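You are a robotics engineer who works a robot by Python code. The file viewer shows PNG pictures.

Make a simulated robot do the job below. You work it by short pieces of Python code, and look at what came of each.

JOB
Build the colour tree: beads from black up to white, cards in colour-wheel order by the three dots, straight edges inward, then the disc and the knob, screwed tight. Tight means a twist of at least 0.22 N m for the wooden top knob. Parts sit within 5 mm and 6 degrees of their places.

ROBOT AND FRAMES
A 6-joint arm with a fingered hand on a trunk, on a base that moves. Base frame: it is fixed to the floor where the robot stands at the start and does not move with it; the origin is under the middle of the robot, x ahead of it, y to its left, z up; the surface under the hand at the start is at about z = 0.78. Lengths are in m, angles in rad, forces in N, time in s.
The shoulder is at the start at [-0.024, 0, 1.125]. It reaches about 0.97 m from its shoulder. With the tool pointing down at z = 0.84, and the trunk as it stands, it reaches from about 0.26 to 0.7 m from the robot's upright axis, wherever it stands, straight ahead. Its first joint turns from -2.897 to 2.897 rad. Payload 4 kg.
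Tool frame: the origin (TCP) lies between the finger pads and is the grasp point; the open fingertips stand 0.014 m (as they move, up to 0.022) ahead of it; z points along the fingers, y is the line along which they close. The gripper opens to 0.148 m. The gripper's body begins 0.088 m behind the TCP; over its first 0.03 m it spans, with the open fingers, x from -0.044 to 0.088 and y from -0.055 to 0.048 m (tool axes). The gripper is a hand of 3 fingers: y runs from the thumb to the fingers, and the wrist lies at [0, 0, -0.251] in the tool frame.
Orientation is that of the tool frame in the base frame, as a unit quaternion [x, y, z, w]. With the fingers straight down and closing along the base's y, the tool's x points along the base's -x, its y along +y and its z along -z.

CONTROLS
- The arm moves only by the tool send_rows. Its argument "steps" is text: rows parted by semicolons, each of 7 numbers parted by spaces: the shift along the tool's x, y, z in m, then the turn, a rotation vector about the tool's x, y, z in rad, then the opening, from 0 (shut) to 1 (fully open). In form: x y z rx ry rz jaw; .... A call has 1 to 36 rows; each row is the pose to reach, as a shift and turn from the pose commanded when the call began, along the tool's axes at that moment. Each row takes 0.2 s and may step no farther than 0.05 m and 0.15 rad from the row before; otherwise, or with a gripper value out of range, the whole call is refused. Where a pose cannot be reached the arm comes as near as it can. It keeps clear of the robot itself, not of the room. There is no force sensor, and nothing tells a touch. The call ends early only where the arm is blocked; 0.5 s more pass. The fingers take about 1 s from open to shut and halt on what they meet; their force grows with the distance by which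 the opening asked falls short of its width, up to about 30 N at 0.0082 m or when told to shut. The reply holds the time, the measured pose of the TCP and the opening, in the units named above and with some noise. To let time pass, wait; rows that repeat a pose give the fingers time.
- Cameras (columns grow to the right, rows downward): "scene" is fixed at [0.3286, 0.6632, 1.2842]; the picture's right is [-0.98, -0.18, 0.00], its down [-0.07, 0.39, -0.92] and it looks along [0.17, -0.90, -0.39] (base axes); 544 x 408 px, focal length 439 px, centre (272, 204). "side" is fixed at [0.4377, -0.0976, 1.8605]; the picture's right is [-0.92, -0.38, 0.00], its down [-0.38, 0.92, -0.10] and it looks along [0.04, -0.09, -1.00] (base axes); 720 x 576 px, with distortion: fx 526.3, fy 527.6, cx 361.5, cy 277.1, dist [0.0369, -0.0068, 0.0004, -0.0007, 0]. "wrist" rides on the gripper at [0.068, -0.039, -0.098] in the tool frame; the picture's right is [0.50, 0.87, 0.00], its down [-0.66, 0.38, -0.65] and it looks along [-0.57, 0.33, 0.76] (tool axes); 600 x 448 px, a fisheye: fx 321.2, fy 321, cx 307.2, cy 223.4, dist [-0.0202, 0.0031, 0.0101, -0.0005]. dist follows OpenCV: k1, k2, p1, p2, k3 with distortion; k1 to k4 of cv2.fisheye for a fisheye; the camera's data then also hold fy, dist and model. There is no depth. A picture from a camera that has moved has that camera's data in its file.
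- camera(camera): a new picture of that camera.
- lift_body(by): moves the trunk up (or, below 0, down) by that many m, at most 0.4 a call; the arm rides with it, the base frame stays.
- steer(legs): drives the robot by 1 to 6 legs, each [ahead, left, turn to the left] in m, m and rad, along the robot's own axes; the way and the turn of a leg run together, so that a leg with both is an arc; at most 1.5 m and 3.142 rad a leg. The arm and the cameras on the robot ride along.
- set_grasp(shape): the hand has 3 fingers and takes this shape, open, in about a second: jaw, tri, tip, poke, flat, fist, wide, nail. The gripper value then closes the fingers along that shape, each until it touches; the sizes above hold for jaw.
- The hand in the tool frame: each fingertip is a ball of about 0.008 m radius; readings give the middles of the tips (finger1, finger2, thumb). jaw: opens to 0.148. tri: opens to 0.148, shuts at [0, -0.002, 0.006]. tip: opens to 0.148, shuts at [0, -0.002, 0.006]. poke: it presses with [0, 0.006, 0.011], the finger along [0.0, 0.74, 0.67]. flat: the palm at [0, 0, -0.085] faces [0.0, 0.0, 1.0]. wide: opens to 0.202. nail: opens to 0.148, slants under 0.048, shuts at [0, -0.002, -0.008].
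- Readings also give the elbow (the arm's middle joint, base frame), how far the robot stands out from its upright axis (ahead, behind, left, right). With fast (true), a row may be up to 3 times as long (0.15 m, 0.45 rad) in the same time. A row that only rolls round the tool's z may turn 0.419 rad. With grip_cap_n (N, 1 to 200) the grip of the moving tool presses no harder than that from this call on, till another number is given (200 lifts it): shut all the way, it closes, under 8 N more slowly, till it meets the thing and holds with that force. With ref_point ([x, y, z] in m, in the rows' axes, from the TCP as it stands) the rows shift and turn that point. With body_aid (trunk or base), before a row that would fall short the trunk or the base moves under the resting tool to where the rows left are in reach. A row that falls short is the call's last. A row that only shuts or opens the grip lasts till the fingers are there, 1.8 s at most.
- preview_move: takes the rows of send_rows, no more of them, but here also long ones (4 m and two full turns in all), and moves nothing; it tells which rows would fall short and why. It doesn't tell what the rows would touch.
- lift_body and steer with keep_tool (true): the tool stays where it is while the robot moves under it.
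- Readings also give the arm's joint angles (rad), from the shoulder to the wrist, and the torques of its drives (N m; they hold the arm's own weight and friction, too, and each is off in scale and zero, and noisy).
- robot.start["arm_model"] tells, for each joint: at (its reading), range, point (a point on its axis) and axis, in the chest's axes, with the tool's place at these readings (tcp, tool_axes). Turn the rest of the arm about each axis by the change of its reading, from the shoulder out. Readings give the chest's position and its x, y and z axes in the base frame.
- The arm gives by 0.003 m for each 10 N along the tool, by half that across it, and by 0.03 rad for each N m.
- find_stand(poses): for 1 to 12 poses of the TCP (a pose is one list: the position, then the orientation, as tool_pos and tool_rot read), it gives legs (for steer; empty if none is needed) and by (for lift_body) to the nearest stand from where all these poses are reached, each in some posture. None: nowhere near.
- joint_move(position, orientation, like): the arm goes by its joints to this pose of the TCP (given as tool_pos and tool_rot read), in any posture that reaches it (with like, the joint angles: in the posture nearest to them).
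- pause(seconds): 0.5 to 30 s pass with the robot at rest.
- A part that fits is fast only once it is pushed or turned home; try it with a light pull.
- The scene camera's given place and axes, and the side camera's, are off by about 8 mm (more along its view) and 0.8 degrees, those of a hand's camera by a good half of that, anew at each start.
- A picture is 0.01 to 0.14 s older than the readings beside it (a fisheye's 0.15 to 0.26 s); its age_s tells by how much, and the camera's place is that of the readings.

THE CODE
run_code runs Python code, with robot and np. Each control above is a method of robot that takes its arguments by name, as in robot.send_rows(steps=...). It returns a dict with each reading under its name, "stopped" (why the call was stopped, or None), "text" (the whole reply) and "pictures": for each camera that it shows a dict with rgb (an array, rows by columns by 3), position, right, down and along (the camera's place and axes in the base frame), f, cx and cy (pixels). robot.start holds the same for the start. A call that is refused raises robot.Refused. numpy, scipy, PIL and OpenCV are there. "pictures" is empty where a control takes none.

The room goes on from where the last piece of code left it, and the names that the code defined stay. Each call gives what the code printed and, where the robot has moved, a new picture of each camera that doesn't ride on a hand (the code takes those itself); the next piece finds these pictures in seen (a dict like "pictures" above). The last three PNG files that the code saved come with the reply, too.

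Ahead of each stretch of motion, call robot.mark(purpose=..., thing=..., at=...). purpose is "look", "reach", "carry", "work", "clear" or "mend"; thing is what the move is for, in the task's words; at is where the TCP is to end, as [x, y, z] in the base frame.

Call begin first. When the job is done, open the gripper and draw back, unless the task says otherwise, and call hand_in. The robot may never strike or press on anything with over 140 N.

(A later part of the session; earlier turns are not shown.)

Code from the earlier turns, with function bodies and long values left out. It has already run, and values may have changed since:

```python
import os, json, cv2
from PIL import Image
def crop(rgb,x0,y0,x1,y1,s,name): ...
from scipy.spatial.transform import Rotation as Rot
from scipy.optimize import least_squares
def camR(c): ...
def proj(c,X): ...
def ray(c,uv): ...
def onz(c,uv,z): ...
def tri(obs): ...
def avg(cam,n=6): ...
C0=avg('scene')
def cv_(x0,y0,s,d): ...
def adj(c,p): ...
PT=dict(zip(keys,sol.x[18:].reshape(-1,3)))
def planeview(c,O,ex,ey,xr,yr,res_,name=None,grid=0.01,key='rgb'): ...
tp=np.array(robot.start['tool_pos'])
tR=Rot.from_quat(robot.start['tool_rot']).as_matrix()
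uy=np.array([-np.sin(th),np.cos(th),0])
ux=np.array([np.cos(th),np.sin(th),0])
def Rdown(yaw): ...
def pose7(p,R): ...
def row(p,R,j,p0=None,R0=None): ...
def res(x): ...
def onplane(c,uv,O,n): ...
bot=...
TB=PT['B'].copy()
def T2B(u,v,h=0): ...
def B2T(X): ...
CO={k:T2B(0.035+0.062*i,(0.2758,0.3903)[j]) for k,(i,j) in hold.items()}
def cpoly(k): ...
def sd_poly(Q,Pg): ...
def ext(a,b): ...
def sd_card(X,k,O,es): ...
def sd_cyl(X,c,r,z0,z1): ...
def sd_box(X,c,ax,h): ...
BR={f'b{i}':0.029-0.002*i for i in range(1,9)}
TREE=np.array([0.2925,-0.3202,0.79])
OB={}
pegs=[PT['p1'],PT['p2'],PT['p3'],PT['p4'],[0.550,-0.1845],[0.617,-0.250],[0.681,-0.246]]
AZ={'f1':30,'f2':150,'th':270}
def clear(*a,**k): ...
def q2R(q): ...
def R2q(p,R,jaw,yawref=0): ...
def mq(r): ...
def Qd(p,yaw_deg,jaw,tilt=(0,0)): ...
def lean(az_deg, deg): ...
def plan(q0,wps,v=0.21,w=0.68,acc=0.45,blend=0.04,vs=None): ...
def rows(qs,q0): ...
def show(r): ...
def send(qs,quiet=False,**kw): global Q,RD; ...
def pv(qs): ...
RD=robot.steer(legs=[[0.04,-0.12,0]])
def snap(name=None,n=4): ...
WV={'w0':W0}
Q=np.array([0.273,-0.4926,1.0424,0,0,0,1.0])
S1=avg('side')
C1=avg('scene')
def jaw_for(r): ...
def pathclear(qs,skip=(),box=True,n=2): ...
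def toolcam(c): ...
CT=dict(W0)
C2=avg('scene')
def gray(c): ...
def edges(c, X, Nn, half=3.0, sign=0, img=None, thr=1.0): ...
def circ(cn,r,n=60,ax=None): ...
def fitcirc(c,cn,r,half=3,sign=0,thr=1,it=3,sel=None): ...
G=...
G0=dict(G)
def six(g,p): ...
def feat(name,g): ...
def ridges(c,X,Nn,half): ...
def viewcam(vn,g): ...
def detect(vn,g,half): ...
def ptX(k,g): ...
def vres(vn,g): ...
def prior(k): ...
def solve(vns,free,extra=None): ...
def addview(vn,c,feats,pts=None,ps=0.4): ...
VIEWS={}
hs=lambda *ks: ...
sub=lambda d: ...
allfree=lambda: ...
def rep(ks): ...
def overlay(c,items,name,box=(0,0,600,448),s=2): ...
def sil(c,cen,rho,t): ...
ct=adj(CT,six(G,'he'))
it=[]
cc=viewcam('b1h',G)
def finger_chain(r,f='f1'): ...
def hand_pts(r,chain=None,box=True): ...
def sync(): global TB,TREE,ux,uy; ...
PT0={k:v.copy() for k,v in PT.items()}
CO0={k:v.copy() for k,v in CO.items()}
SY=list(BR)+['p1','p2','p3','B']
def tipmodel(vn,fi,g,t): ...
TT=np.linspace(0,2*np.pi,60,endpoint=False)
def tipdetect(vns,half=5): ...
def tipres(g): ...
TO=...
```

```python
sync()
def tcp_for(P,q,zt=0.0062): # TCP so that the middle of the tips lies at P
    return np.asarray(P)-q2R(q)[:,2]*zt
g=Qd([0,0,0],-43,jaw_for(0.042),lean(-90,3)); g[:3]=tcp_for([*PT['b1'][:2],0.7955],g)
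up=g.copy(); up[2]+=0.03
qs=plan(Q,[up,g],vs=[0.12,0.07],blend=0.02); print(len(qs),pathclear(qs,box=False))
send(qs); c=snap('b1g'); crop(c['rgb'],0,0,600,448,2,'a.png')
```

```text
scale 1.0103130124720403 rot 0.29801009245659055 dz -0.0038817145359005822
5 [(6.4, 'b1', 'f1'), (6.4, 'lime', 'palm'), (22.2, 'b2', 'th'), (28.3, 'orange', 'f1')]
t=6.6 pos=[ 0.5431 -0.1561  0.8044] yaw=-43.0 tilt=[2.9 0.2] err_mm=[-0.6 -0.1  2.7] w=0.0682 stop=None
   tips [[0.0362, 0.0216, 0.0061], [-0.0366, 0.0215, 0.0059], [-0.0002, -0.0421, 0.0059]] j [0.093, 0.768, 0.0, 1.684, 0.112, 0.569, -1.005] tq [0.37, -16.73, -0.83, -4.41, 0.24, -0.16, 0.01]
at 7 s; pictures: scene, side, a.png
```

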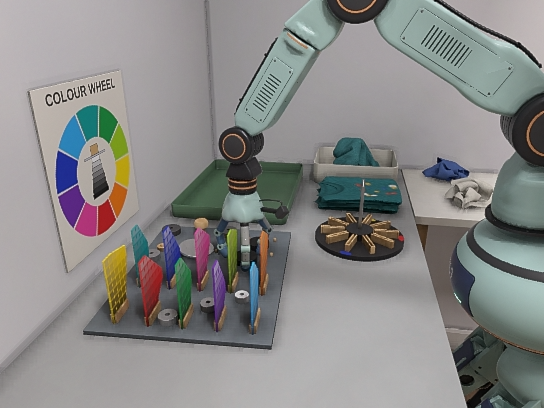

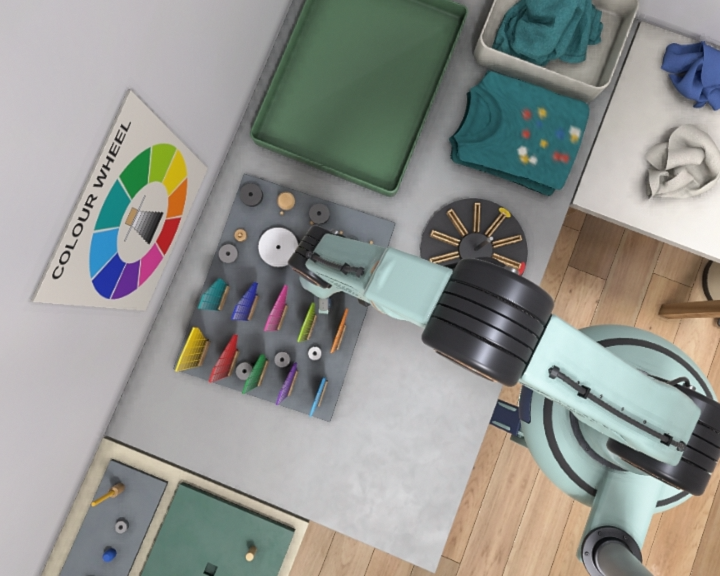

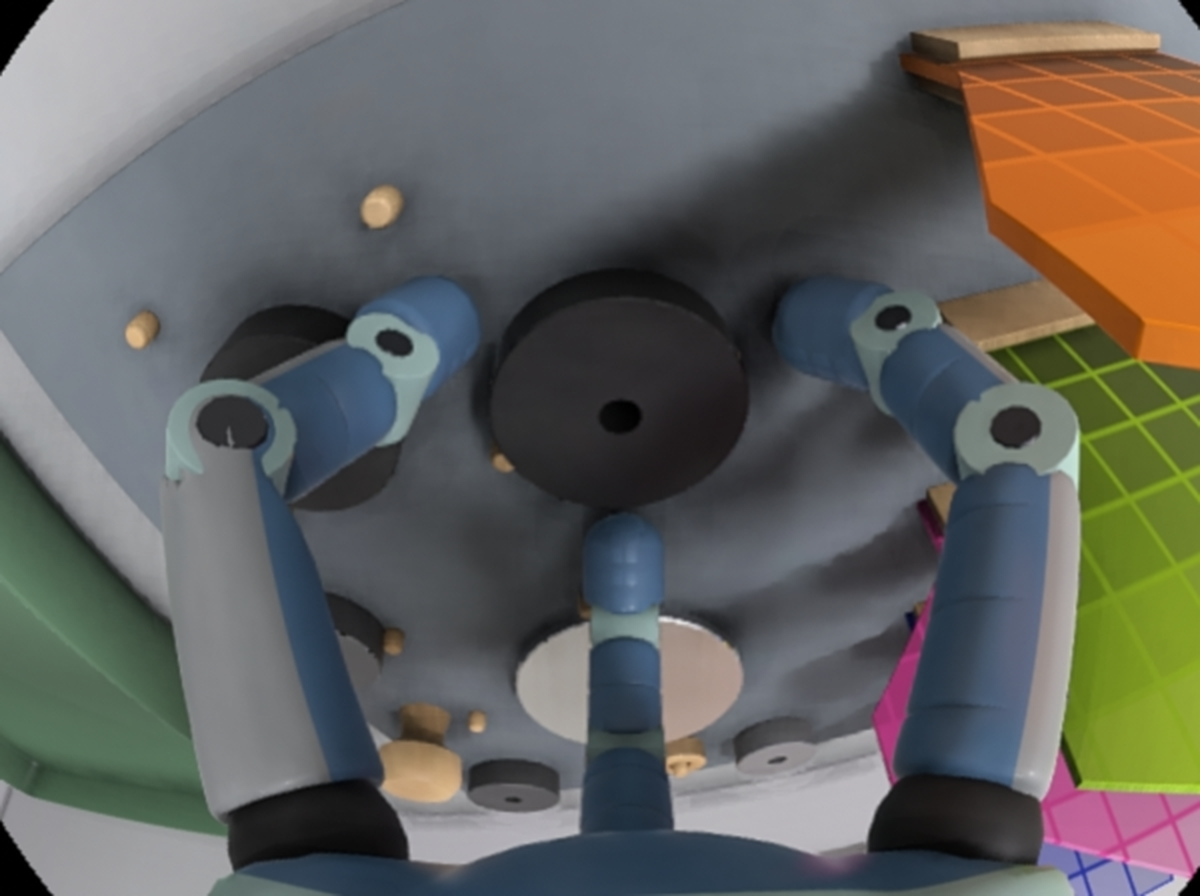

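```python
print(RD['text'])
C3=avg('scene'); S3=avg('side')
def sbs(ims,box,s,name):
    o=[np.array(Image.fromarray(i).crop(box).resize((int((box[2]-box[0])*s),int((box[3]-box[1])*s)),Image.LANCZOS)) for i in ims]; Image.fromarray(np.hstack(o)).save(name)
sbs([C1['rgb'],C3['rgb']],(205,190,275,295),10,'a.png'); sbs([S1['rgb'],S3['rgb']],(280,275,360,355),9,'b.png')
addview('b1g',WV['b1g'],hs('b1'),cv_(0,0,2,dict(b1=(620,416),b3=(513,799),b5=(777,760),p1=(141,331),p2=(380,210))))
print(vres('b1g',G))
cc=viewcam('b1g',G); print(toolcam(WV['b1g'])[0])
f=fitcirc(cc,onz(cc,np.array((620,416))/2-.5,G['zb'])[0],0.0043,sign=1); print(f[:3],PT['b1'])
X=onz(cc,np.array((620,416))/2-.5,G['zb'])[0]; print(fitcirc(cc,X,0.027,half=4)[:3])
c2=viewcam('b1h',G); print(fitcirc(c2,PT['b1'],0.027,half=2)[:3])
```

```text
time: 6.6
tool_pos: [0.5431, -0.1561, 0.8044]
tool_rot: [0.366, 0.93, 0.023, -0.011]
grip_width: 0.0682
shape: jaw
fingertips: [[0.0362, 0.0216, 0.0061], [-0.0366, 0.0215, 0.0059], [-0.0002, -0.0421, 0.0059]]
joint angles: [0.093, 0.768, 0.0, 1.684, 0.112, 0.569, -1.005]
joint torques: [0.37, -16.73, -0.83, -4.41, 0.24, -0.16, 0.01]
elbow: [0.333, -0.1442, 1.3287]
joints allow a turn about the tool's z of: [4.014, -1.92]
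trunk travel left (down, up): [-0.275, 0.042]
robot x, y, heading: [0.0379, -0.1205, -0.0]
stands out: [0.579, 0.278, 0.355, 0.26]
chest position: [-0.0156, -0.1187, 1.1296]
chest axes: [[0.9913, 0.0, -0.1315], [0.0, 1.0, -0.0001], [0.1315, 0.0001, 0.9913]]
[15.8951  3.5931  7.9633  1.3299  8.1837  1.2356  9.5854 -0.415  16.0069 -4.4799]
[ 0.0678 -0.0397 -0.0965]
(array([ 0.5426, -0.1581,  0.7981]), np.float64(0.004315791614648836), 5.708700970127184e-05) [ 0.5437 -0.1557  0.7981]
(array([ 0.5421, -0.158 ,  0.7981]), np.float64(0.026697667917568797), 0.00012702093545602887)
(array([ 0.5437, -0.1554,  0.7981]), np.float64(0.026695612605678806), 0.00014358587024104058)
at 7 s; pictures: a.png, b.png
```

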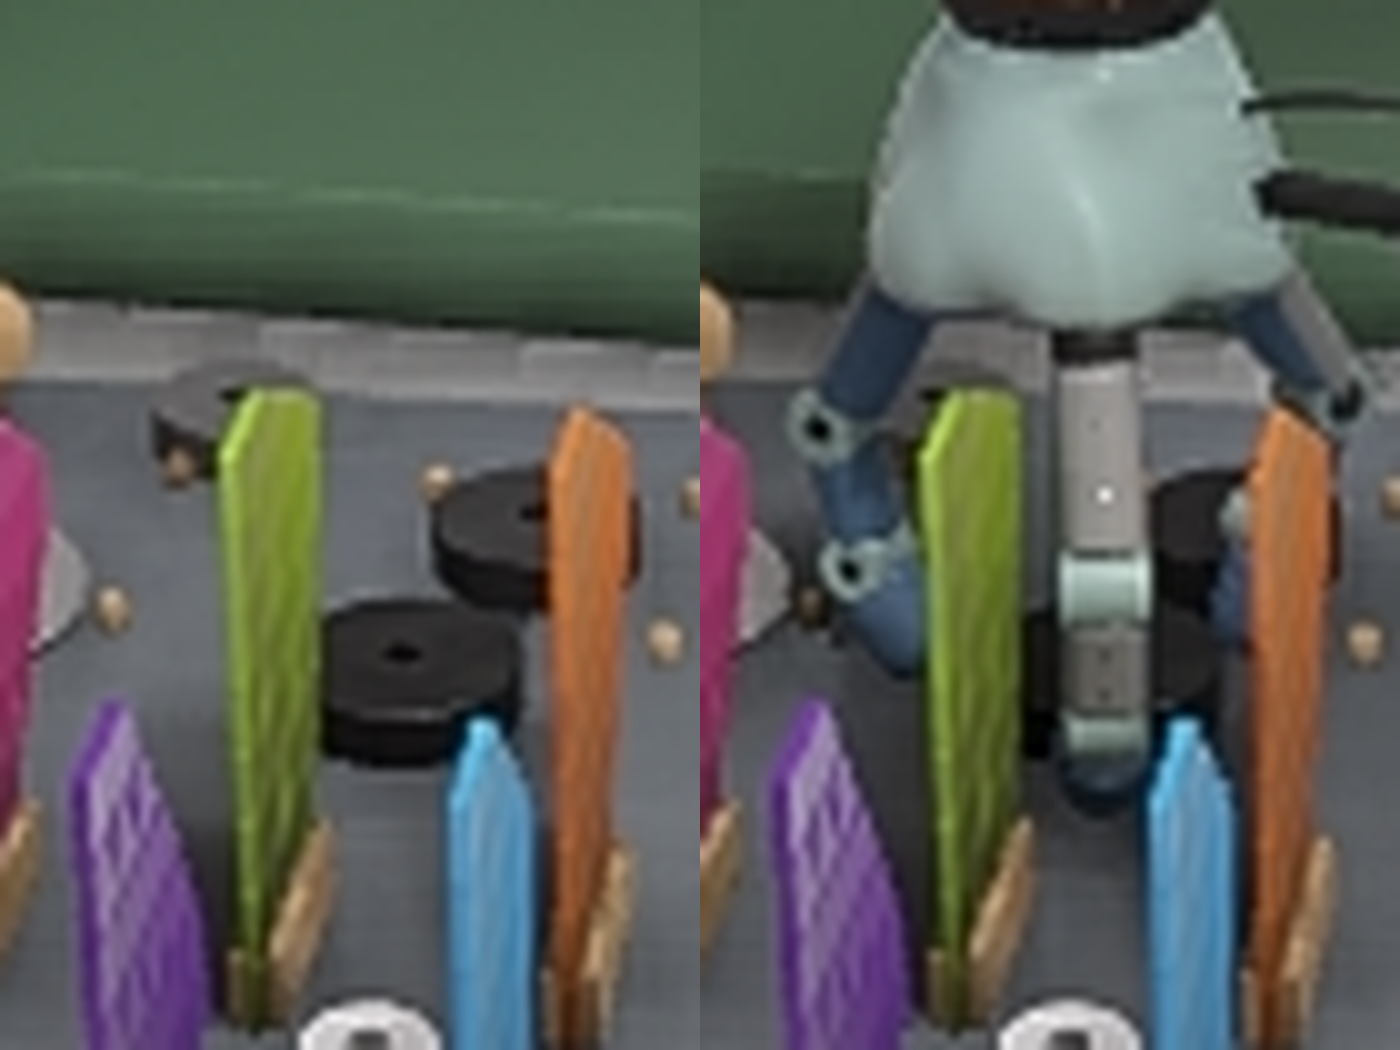

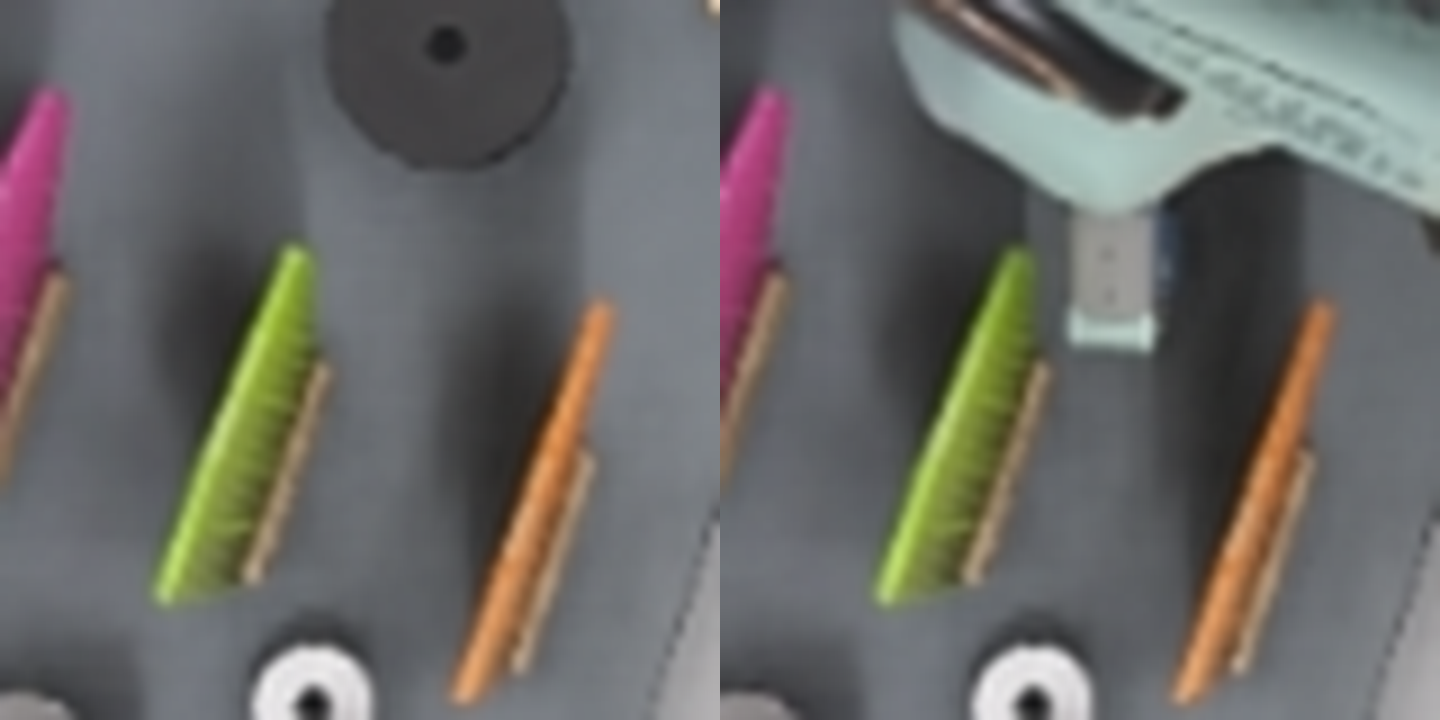

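```python
print(WV['b1h']['spread'],WV['b1g']['spread'],WV['b1g']['position'])
for i in range(3):
    p=robot.camera(camera='wrist')['pictures']['wrist']; p['rgbf']=p['rgb'].astype(float)
    cc=adj(p,six(G,'he')); f=fitcirc(cc,onz(cc,np.array((620,416))/2-.5,G['zb'])[0],0.0043,sign=1); print(p['position'],p['age_s'],f[0],proj(cc,f[0]))
```

```text
[0. 0. 0.] [0. 0. 0.] [ 0.4668 -0.1439  0.9019]
[ 0.4668 -0.1439  0.9019] 0.206 [ 0.5426 -0.158   0.7981] [[309.6828 208.0174]]
[ 0.4668 -0.1439  0.9019] 0.206 [ 0.5427 -0.158   0.7981] [[309.6567 208.0586]]
[ 0.4668 -0.1439  0.9019] 0.206 [ 0.5426 -0.158   0.7981] [[309.6688 208.0249]]
at 7 s; pictures: none, as the robot has not moved
```

```python
q=Q.copy(); q[6]=0.0605/0.148
send([q]); c=snap('b1g2'); print(toolcam(c)[0])
cc=adj(c,six(G,'he')); f=fitcirc(cc,onz(cc,np.array((620,416))/2-.5,G['zb'])[0],0.0043,sign=1); print(c['position'],f[0],proj(cc,f[0]))
crop(c['rgb'],150,110,490,330,4,'a.png')
```

```text
t=7.5 pos=[ 0.542  -0.1557  0.804 ] yaw=-43.0 tilt=[2.8 0.2] err_mm=[-1.7  0.3  2.3] w=0.0546 stop=None
   tips [[0.0266, 0.0161, 0.0054], [-0.0262, 0.0159, 0.0047], [0.0001, -0.0332, 0.0047]] j [0.093, 0.77, 0.0, 1.684, 0.112, 0.569, -1.005] tq [0.34, -18.49, -0.67, -4.7, 0.21, -0.07, 0.08]
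[ 0.0686 -0.0386 -0.098 ]
[ 0.4659 -0.142   0.9031] [ 0.543  -0.1571  0.7981] [[307.9907 209.3476]]
at 8 s; pictures: scene, side, a.png
```

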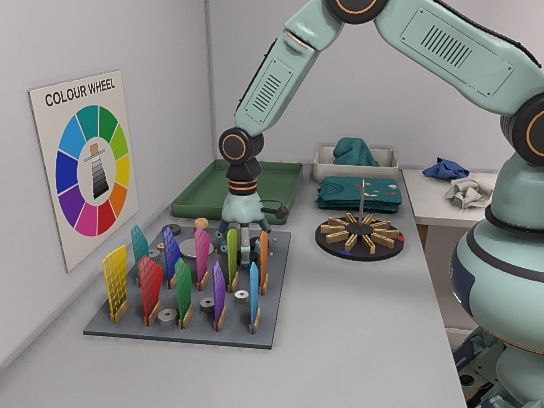

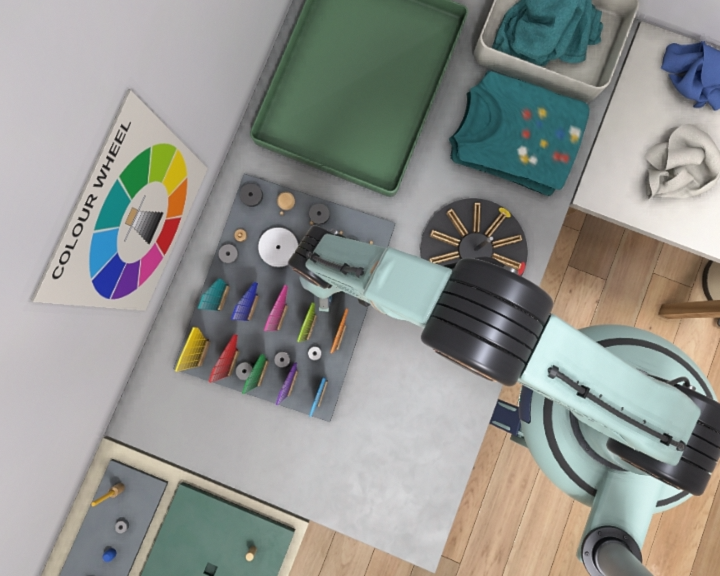

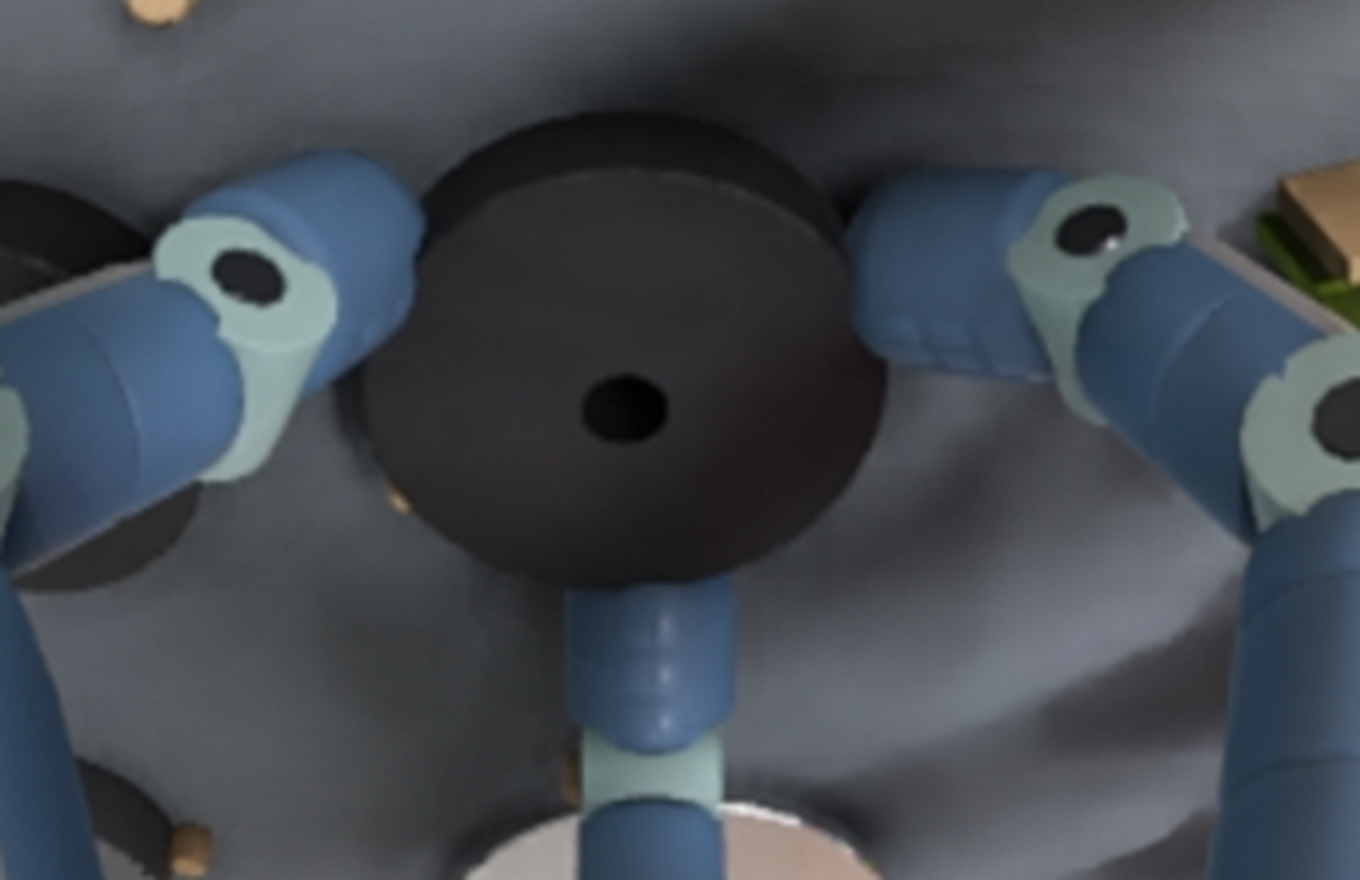

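```python
RD=robot.pause(seconds=0.5); show(RD); c=snap('b1g3'); print(toolcam(c)[0])
for vn in ('b1g','b1g2','b1g3'):
    c=WV[vn]; cc=adj(c,six(G,'he')); f=fitcirc(cc,onz(cc,np.array((618,417))/2-.5,G['zb'])[0],0.0043,sign=1); f2=fitcirc(cc,f[0],0.0267,half=3); print(vn,c['position'],f[0],f[1],f2[:3])
ct=adj(CT,six(G,'he'))
overlay(c,[(proj(ct,sil(ct,np.array(t),0.008,np.linspace(0,6.28,30))[0]),(255,0,0)) for t in RD['fingertips']]+[(f2[3],(0,255,0))],'a.png',(150,110,490,330),4)
C4=avg('scene'); sbs([C3['rgb'],C4['rgb']],(205,190,275,295),10,'b.png')
```

```text
t=8.0 pos=[ 0.5424 -0.1553  0.8041] yaw=-43.0 tilt=[2.9 0.2] err_mm=[-1.3  0.7  2.4] w=0.0572 stop=None
   tips [[0.0327, 0.0182, 0.0057], [-0.0289, 0.0171, 0.0046], [-0.0004, -0.0351, 0.0049]] j [0.093, 0.77, 0.0, 1.686, 0.113, 0.565, -1.007] tq [1.18, -18.59, -0.56, -3.97, 0.27, -0.17, 0.09]
[ 0.0675 -0.0381 -0.0964]
b1g [ 0.4668 -0.1439  0.9019] [ 0.5426 -0.1581  0.7981] 0.004316957629526369 (array([ 0.5421, -0.158 ,  0.7981]), np.float64(0.02670740815010331), 0.0001264638552644637)
b1g2 [ 0.4659 -0.142   0.9031] [ 0.5442 -0.1583  0.7981] 0.004460788178217184 (array([ 0.5437, -0.158 ,  0.7981]), np.float64(0.027543067537191122), 0.00013112059004590816)
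b1g3 [ 0.4674 -0.1421  0.9016] [ 0.5454 -0.1564  0.7981] 0.00436997371615 (array([ 0.5449, -0.1564,  0.7981]), np.float64(0.026984929667735063), 0.00010426154074891225)
at 8 s; pictures: scene, side, a.png, b.png
```

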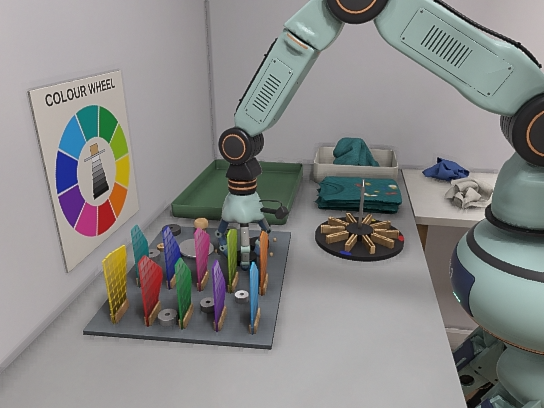

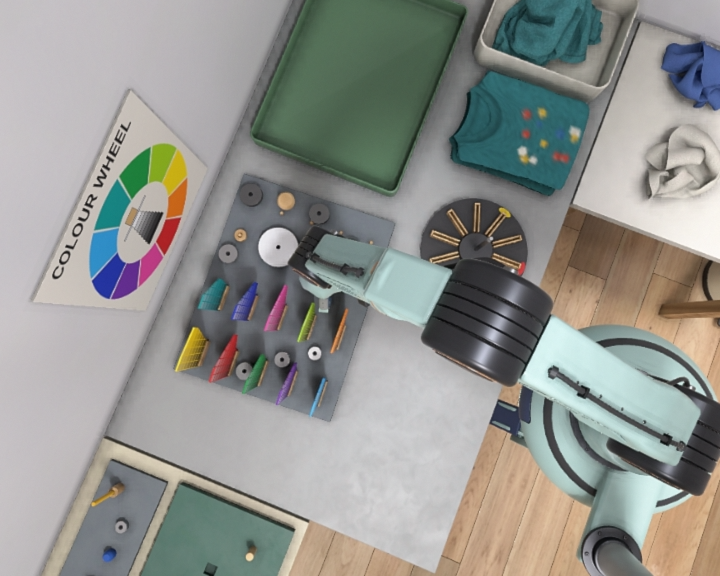

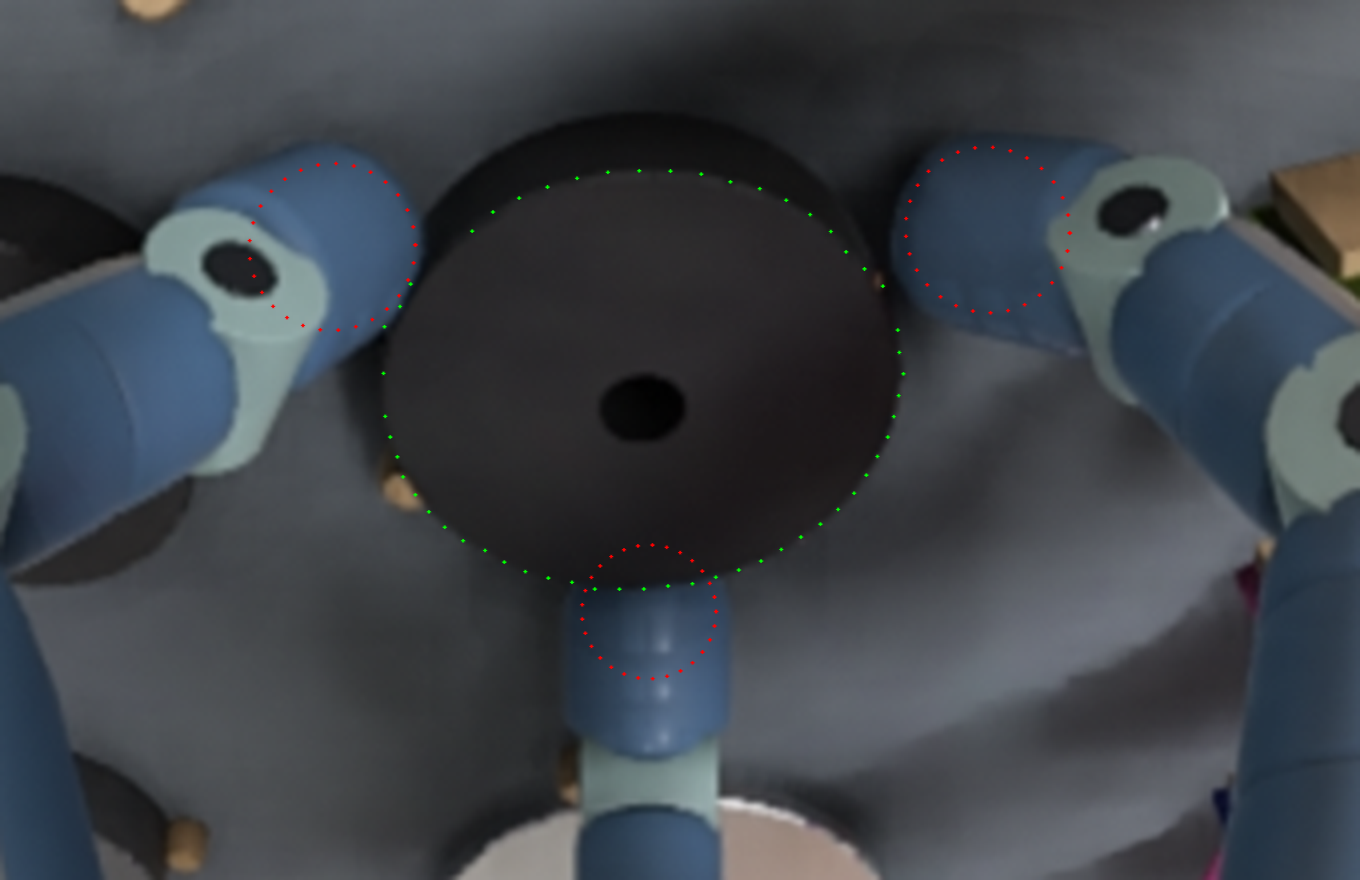

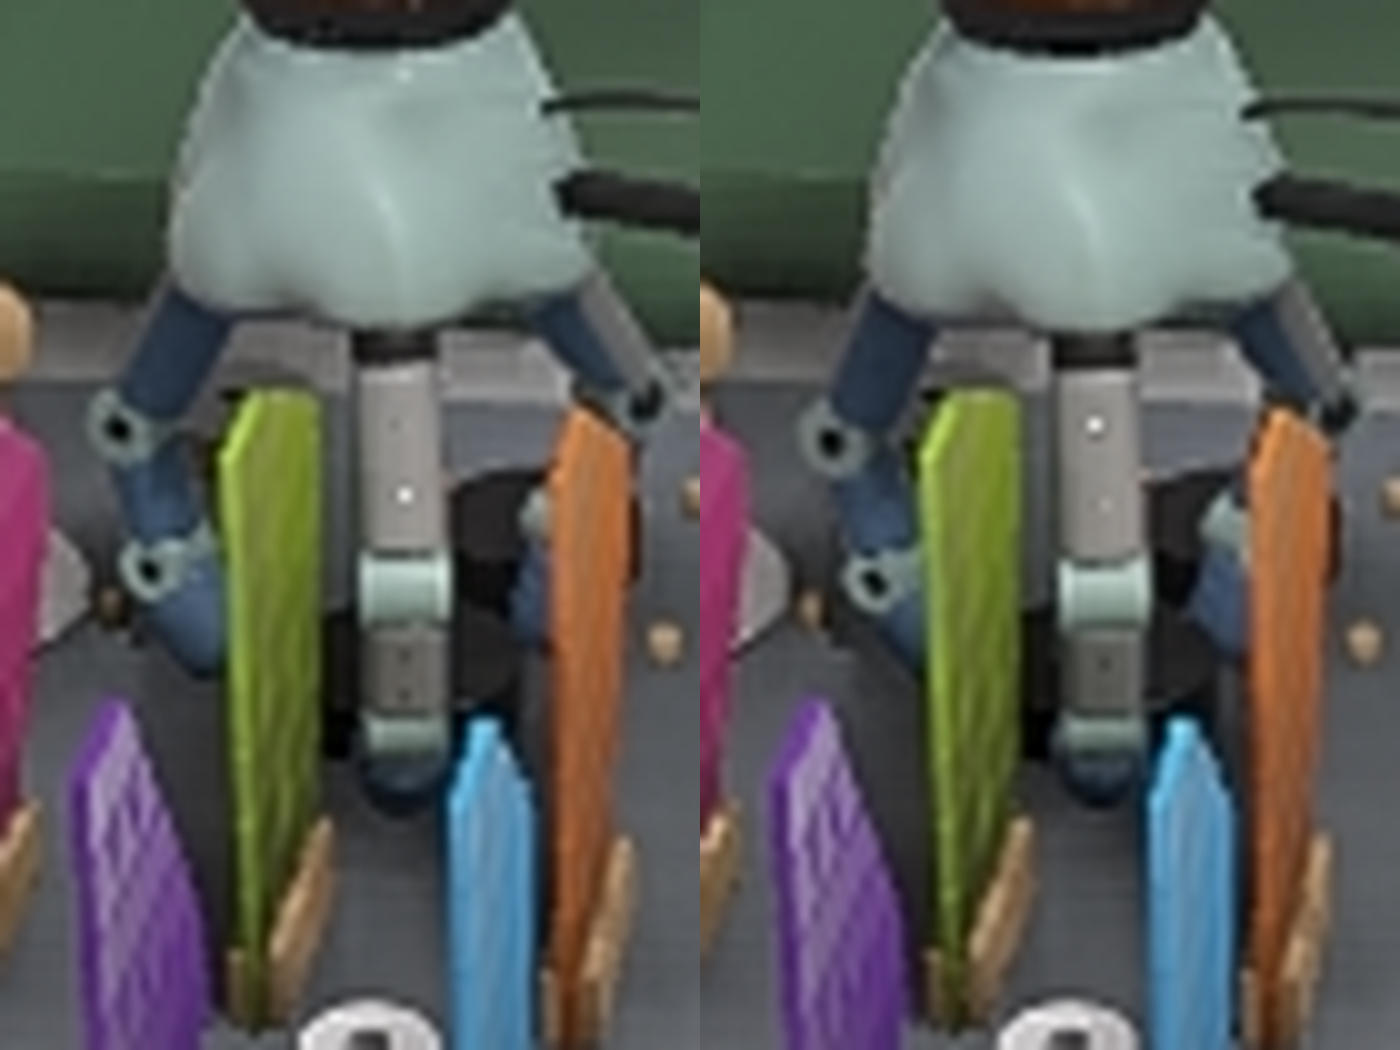

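```python
NOM=dict(CT); NOM['position']=np.array([0.0682,-0.0394,-0.098])
print(np.mean([toolcam(c)[0] for c in WV.values()],0),np.std([toolcam(c)[0] for c in WV.values()],0))
print(np.mean([toolcam(c)[1] for c in WV.values()],0))
for vn in ('b1g2','b1g3'):
    c=WV[vn]; cc=adj(c,six(G,'he')); f=fitcirc(cc,onz(cc,np.array((618,417))/2-.5,G['zb'])[0],0.0043,sign=1); f2=fitcirc(cc,f[0],0.027,half=3)
    for he in (six(G,'he'),np.array([-0.0028,0,0,0,0,0])):
      ct=adj(CT,he)
      for zt in (0.0,0.003,0.006):
        Y=onz(ct,f2[3],zt)[:,:2]; s=least_squares(lambda x:np.linalg.norm(Y-x[:2],axis=1)-x[2],[0,0,0.027],loss='cauchy',f_scale=0.0003); print(vn,zt,(s.x*1000).round(2), [round(1000*(np.hypot(t[0]-s.x[0],t[1]-s.x[1])-s.x[2]),1) for t in c['rd']['fingertips']])
Ca=viewcam('C1',G); Sa=viewcam('S1',G)
R_=Rot.from_quat(RD['tool_rot']).as_matrix(); tips=np.array(RD['tool_pos'])+np.array(RD['fingertips'])@R_.T; print(tips)
overlay(C4,[(proj(Ca,sil(Ca,t,0.008,np.linspace(0,6.28,20))[0]),(255,0,0)) for t in tips],'a.png',(205,190,275,295),10)
tips=np.array(WV['b1h']['rd']['tool_pos'])+np.array(WV['b1h']['rd']['fingertips'])@Rot.from_quat(WV['b1h']['rd']['tool_rot']).as_matrix().T
overlay(C2,[(proj(Ca,sil(Ca,t,0.008,np.linspace(0,6.28,20))[0]),(255,0,0)) for t in tips],'b.png',(205,170,285,275),10)
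tips=tp+np.array(robot.start['fingertips'])@tR.T
overlay(C0,[(proj(Ca,sil(Ca,t,0.008,np.linspace(0,6.28,20))[0]),(255,0,0)) for t in tips],'c.png',(345,70,445,150),10)
```

```text
[ 0.0682 -0.0392 -0.0976] [0.0005 0.0007 0.0009]
[[ 0.4989  0.8666  0.0005]
 [-0.6557  0.3779 -0.6536]
 [-0.5667  0.3258  0.7568]]
b1g2 0.0 [-0.13 -3.46 26.29] [np.float64(6.8), np.float64(6.2), np.float64(3.5)]
b1g2 0.003 [-2.24 -2.26 27.09] [np.float64(7.1), np.float64(3.0), np.float64(3.9)]
b1g2 0.006 [-4.35 -1.06 27.9 ] [np.float64(7.5), np.float64(-0.2), np.float64(4.6)]
b1g2 0.0 [-1.86 -3.07 26.18] [np.float64(8.1), np.float64(4.7), np.float64(4.0)]
b1g2 0.003 [-3.96 -1.89 26.99] [np.float64(8.5), np.float64(1.5), np.float64(4.6)]
b1g2 0.006 [-6.06 -0.72 27.79] [np.float64(8.9), np.float64(-1.7), np.float64(5.3)]
b1g3 0.0 [ 0.7  -2.14 26.05] [np.float64(11.9), np.float64(9.3), np.float64(6.9)]
b1g3 0.003 [-1.38 -0.91 26.86] [np.float64(12.2), np.float64(6.0), np.float64(7.4)]
b1g3 0.006 [-3.47  0.33 27.66] [np.float64(12.7), np.float64(2.8), np.float64(7.9)]
b1g3 0.0 [-1.03 -1.74 25.94] [np.float64(13.2), np.float64(7.7), np.float64(7.4)]
b1g3 0.003 [-3.1  -0.53 26.73] [np.float64(13.7), np.float64(4.5), np.float64(7.9)]
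b1g3 0.006 [-5.18  0.67 27.53] [np.float64(14.2), np.float64(1.3), np.float64(8.6)]
[[ 0.5309 -0.1195  0.8003]
 [ 0.5752 -0.1622  0.799 ]
 [ 0.5188 -0.181   0.798 ]]
at 8 s; pictures: a.png, b.png, c.png
```

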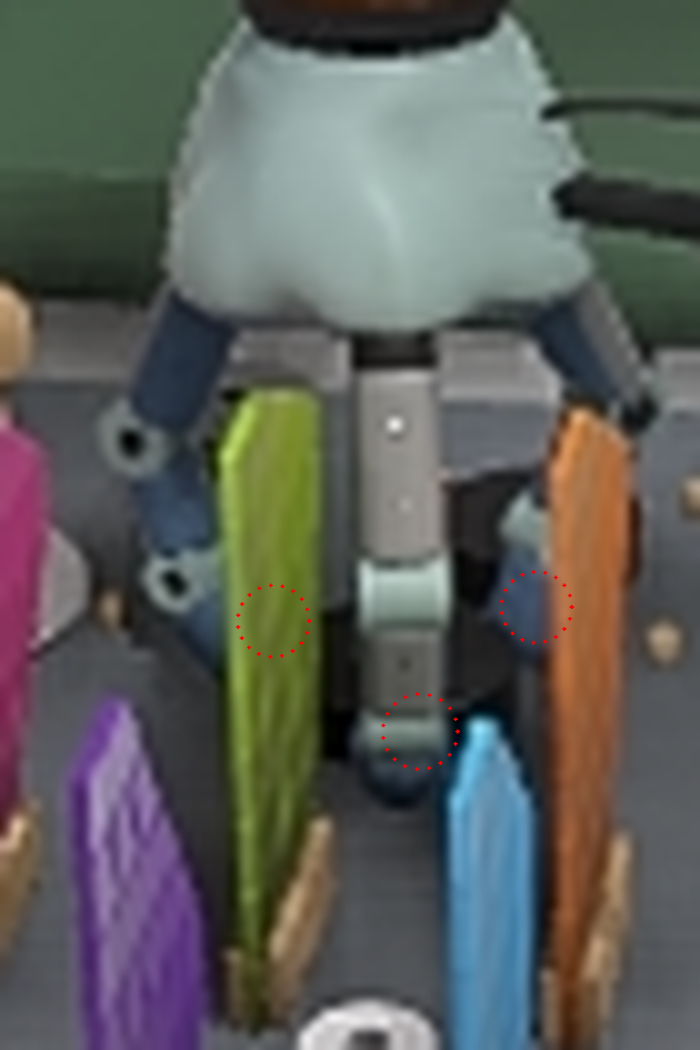

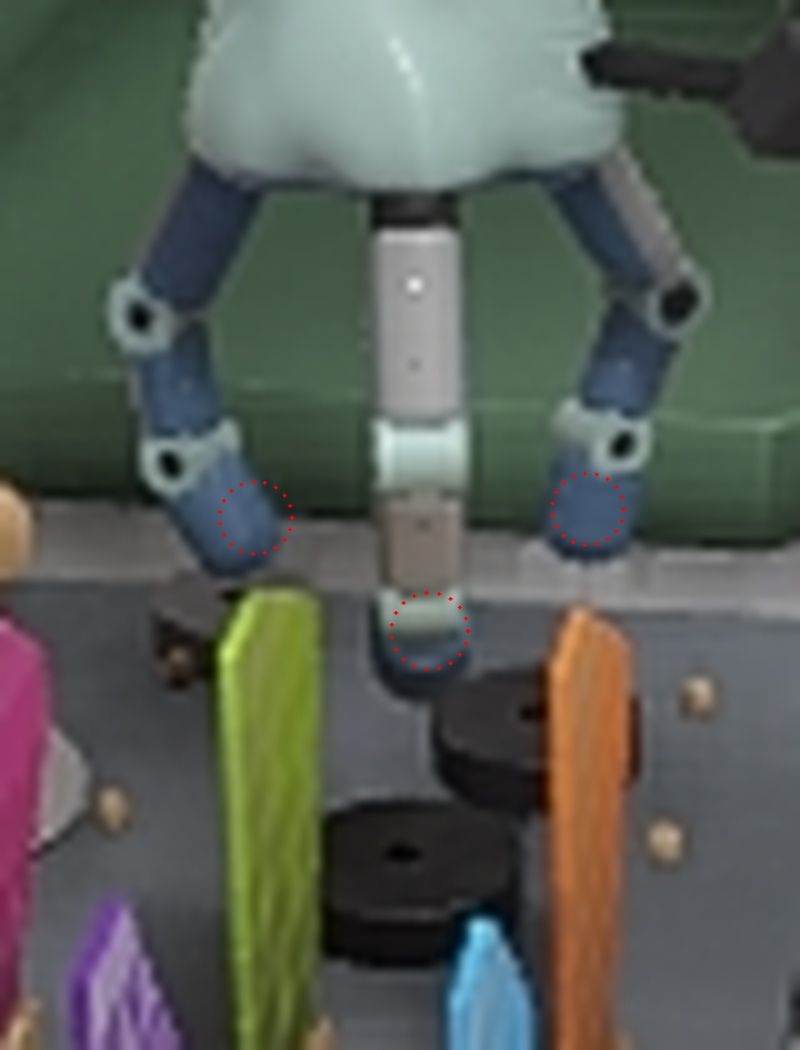

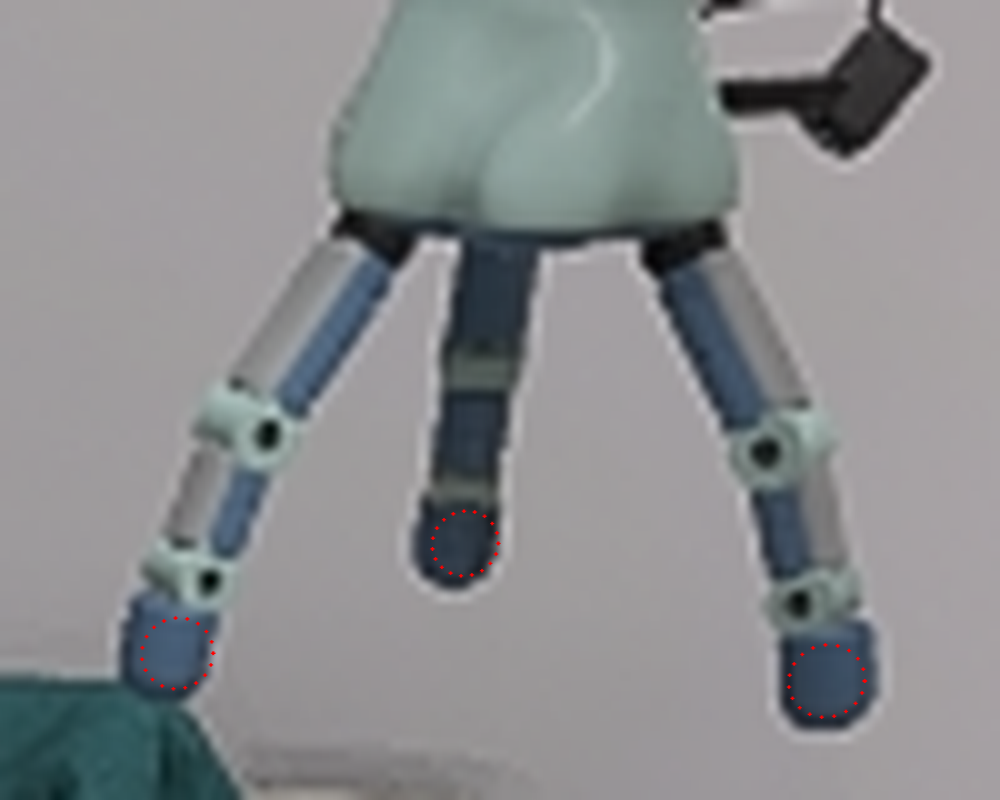

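```python
q=Q.copy(); q[2]=0.8048; q[1]+=0.0003
q2=q.copy(); q2[6]=0
send([q,q2],grip_cap_n=10); c=snap('b1c'); ct=adj(CT,six(G,'he'))
overlay(c,[(proj(ct,sil(ct,np.array(t),0.008,np.linspace(0,6.28,30))[0]),(255,0,0)) for t in RD['fingertips']],'a.png',(150,110,490,330),4)
```

```text
t=9.1 pos=[ 0.5424 -0.1565  0.8044] yaw=-43.1 tilt=[3.1 0.3] err_mm=[-1.3 -0.8 -0.4] w=0.0514 stop=None
   tips [[0.0273, 0.016, 0.0047], [-0.027, 0.017, 0.0054], [-0.0008, -0.0321, 0.0052]] j [0.094, 0.766, 0.0, 1.689, 0.122, 0.565, -1.016] tq [1.26, -20.72, -0.34, -5.45, 0.32, 0.13, 0.05]
at 9 s; pictures: scene, side, a.png
```

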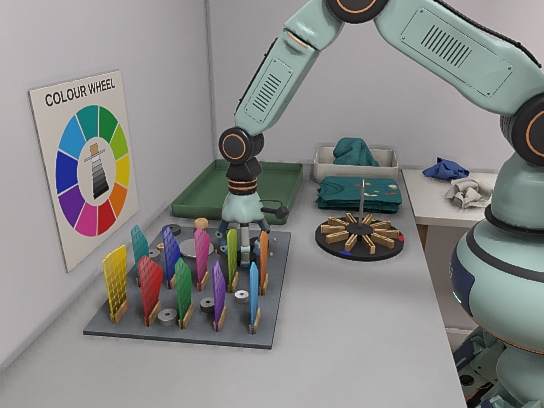

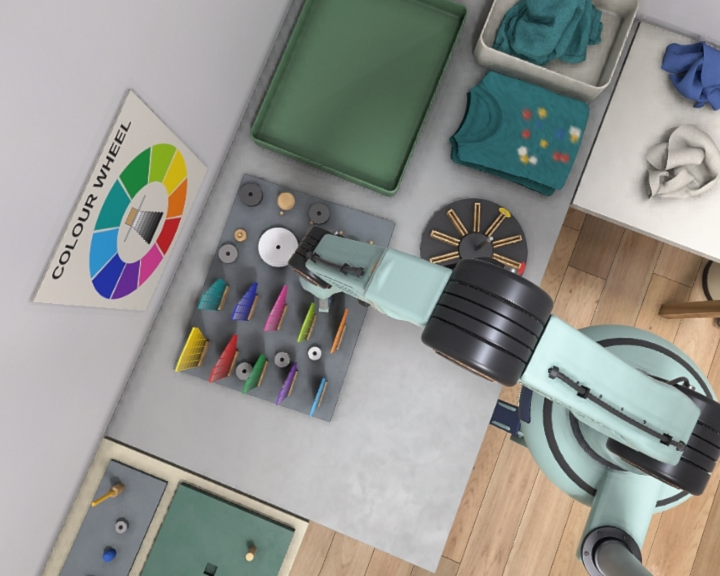

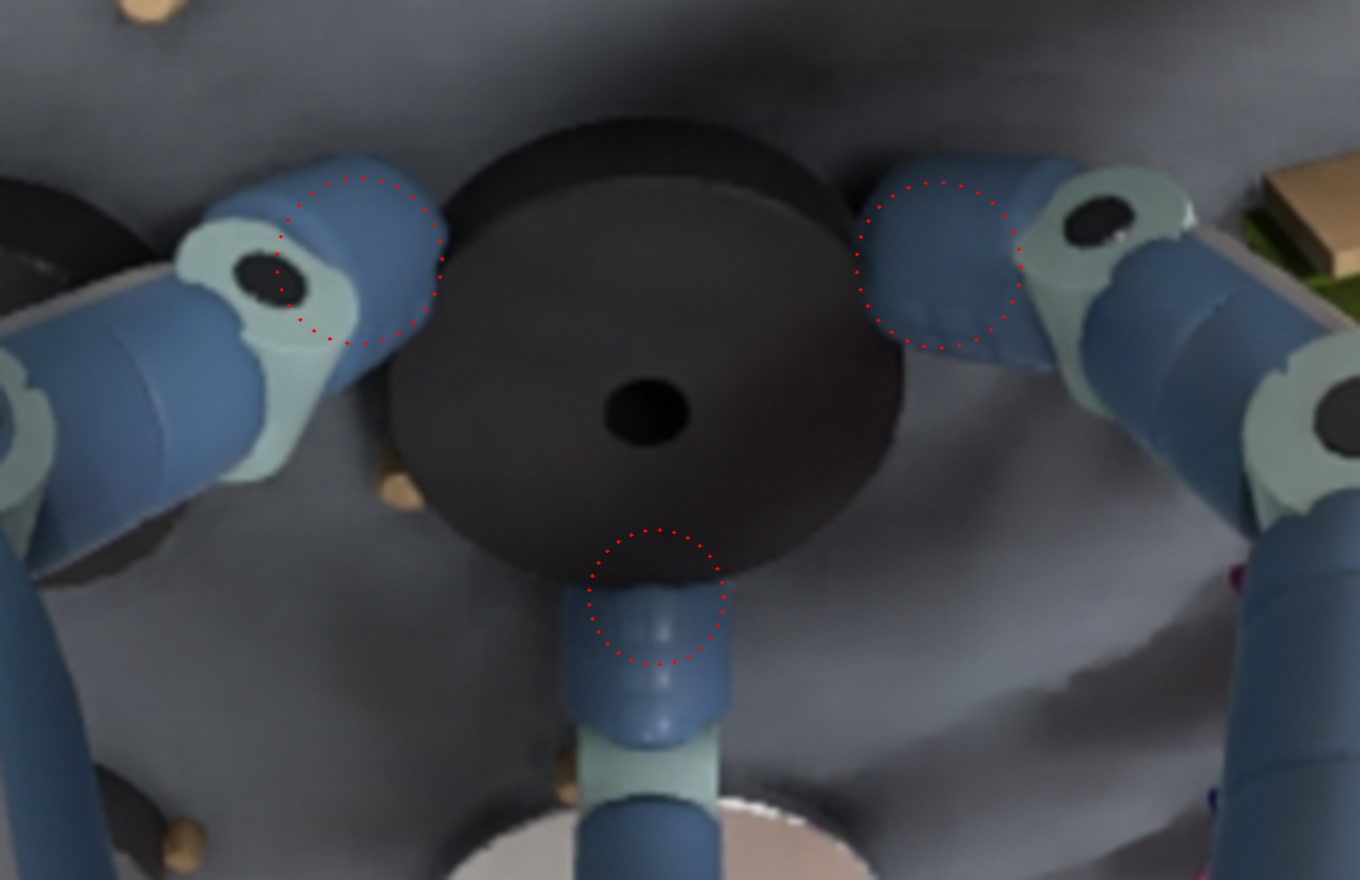

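```python
_plan=plan
def plan(q0,wps,settle=True,**k):
    qs=_plan(q0,wps,**k)
    if settle:
        prev=qs[-2] if len(qs)>1 else q0; a=qs[-1]+(prev-qs[-1])*0.03; a[6]=qs[-1][6]
        qs=np.vstack([qs[:-1],a,qs[-1]])
    return qs
def at(q,p=None,dz=0,jaw=None):
    q=q.copy()
    if p is not None: q[:len(p)]=p
    q[2]+=dz
    if jaw is not None: q[6]=jaw
    return q
robot.mark(purpose='carry',thing='black bead',at=[0.295,-0.322,0.865])
OB.pop('b1')
hv=at(Q,[0.313,-0.322,0.988])
qs=plan(Q,[at(Q,dz=0.05),at(Q,[0.47,-0.23,0.97]),hv],vs=[0.12,0.21,0.21],blend=[0.03,0.08]); print(len(qs),pathclear(qs,box=False),pv(qs))
send(qs); c=snap('b1t'); crop(c['rgb'],0,0,600,448,2,'a.png'); C5=avg('scene')
```

```text
13 [(8.4, 'lime', 'f1'), (17.1, 'peg4', 'f2'), (29.2, 'orange', 'f1'), (37.0, 'rod', 'th')] every row is in reach
t=12.0 pos=[ 0.3107 -0.3219  0.9885] yaw=-43.2 tilt=[3.2 0.1] err_mm=[-2.3  0.1  0.5] w=0.0509 stop=None
   tips [[0.0267, 0.0156, 0.0061], [-0.027, 0.017, 0.0054], [-0.0008, -0.0321, 0.0052]] j [0.66, 0.117, 0.0, 2.234, 0.185, 0.731, -1.616] tq [1.19, -11.67, -0.94, -6.33, 0.1, 0.23, 0.09]
at 12 s; pictures: scene, side, a.png
```

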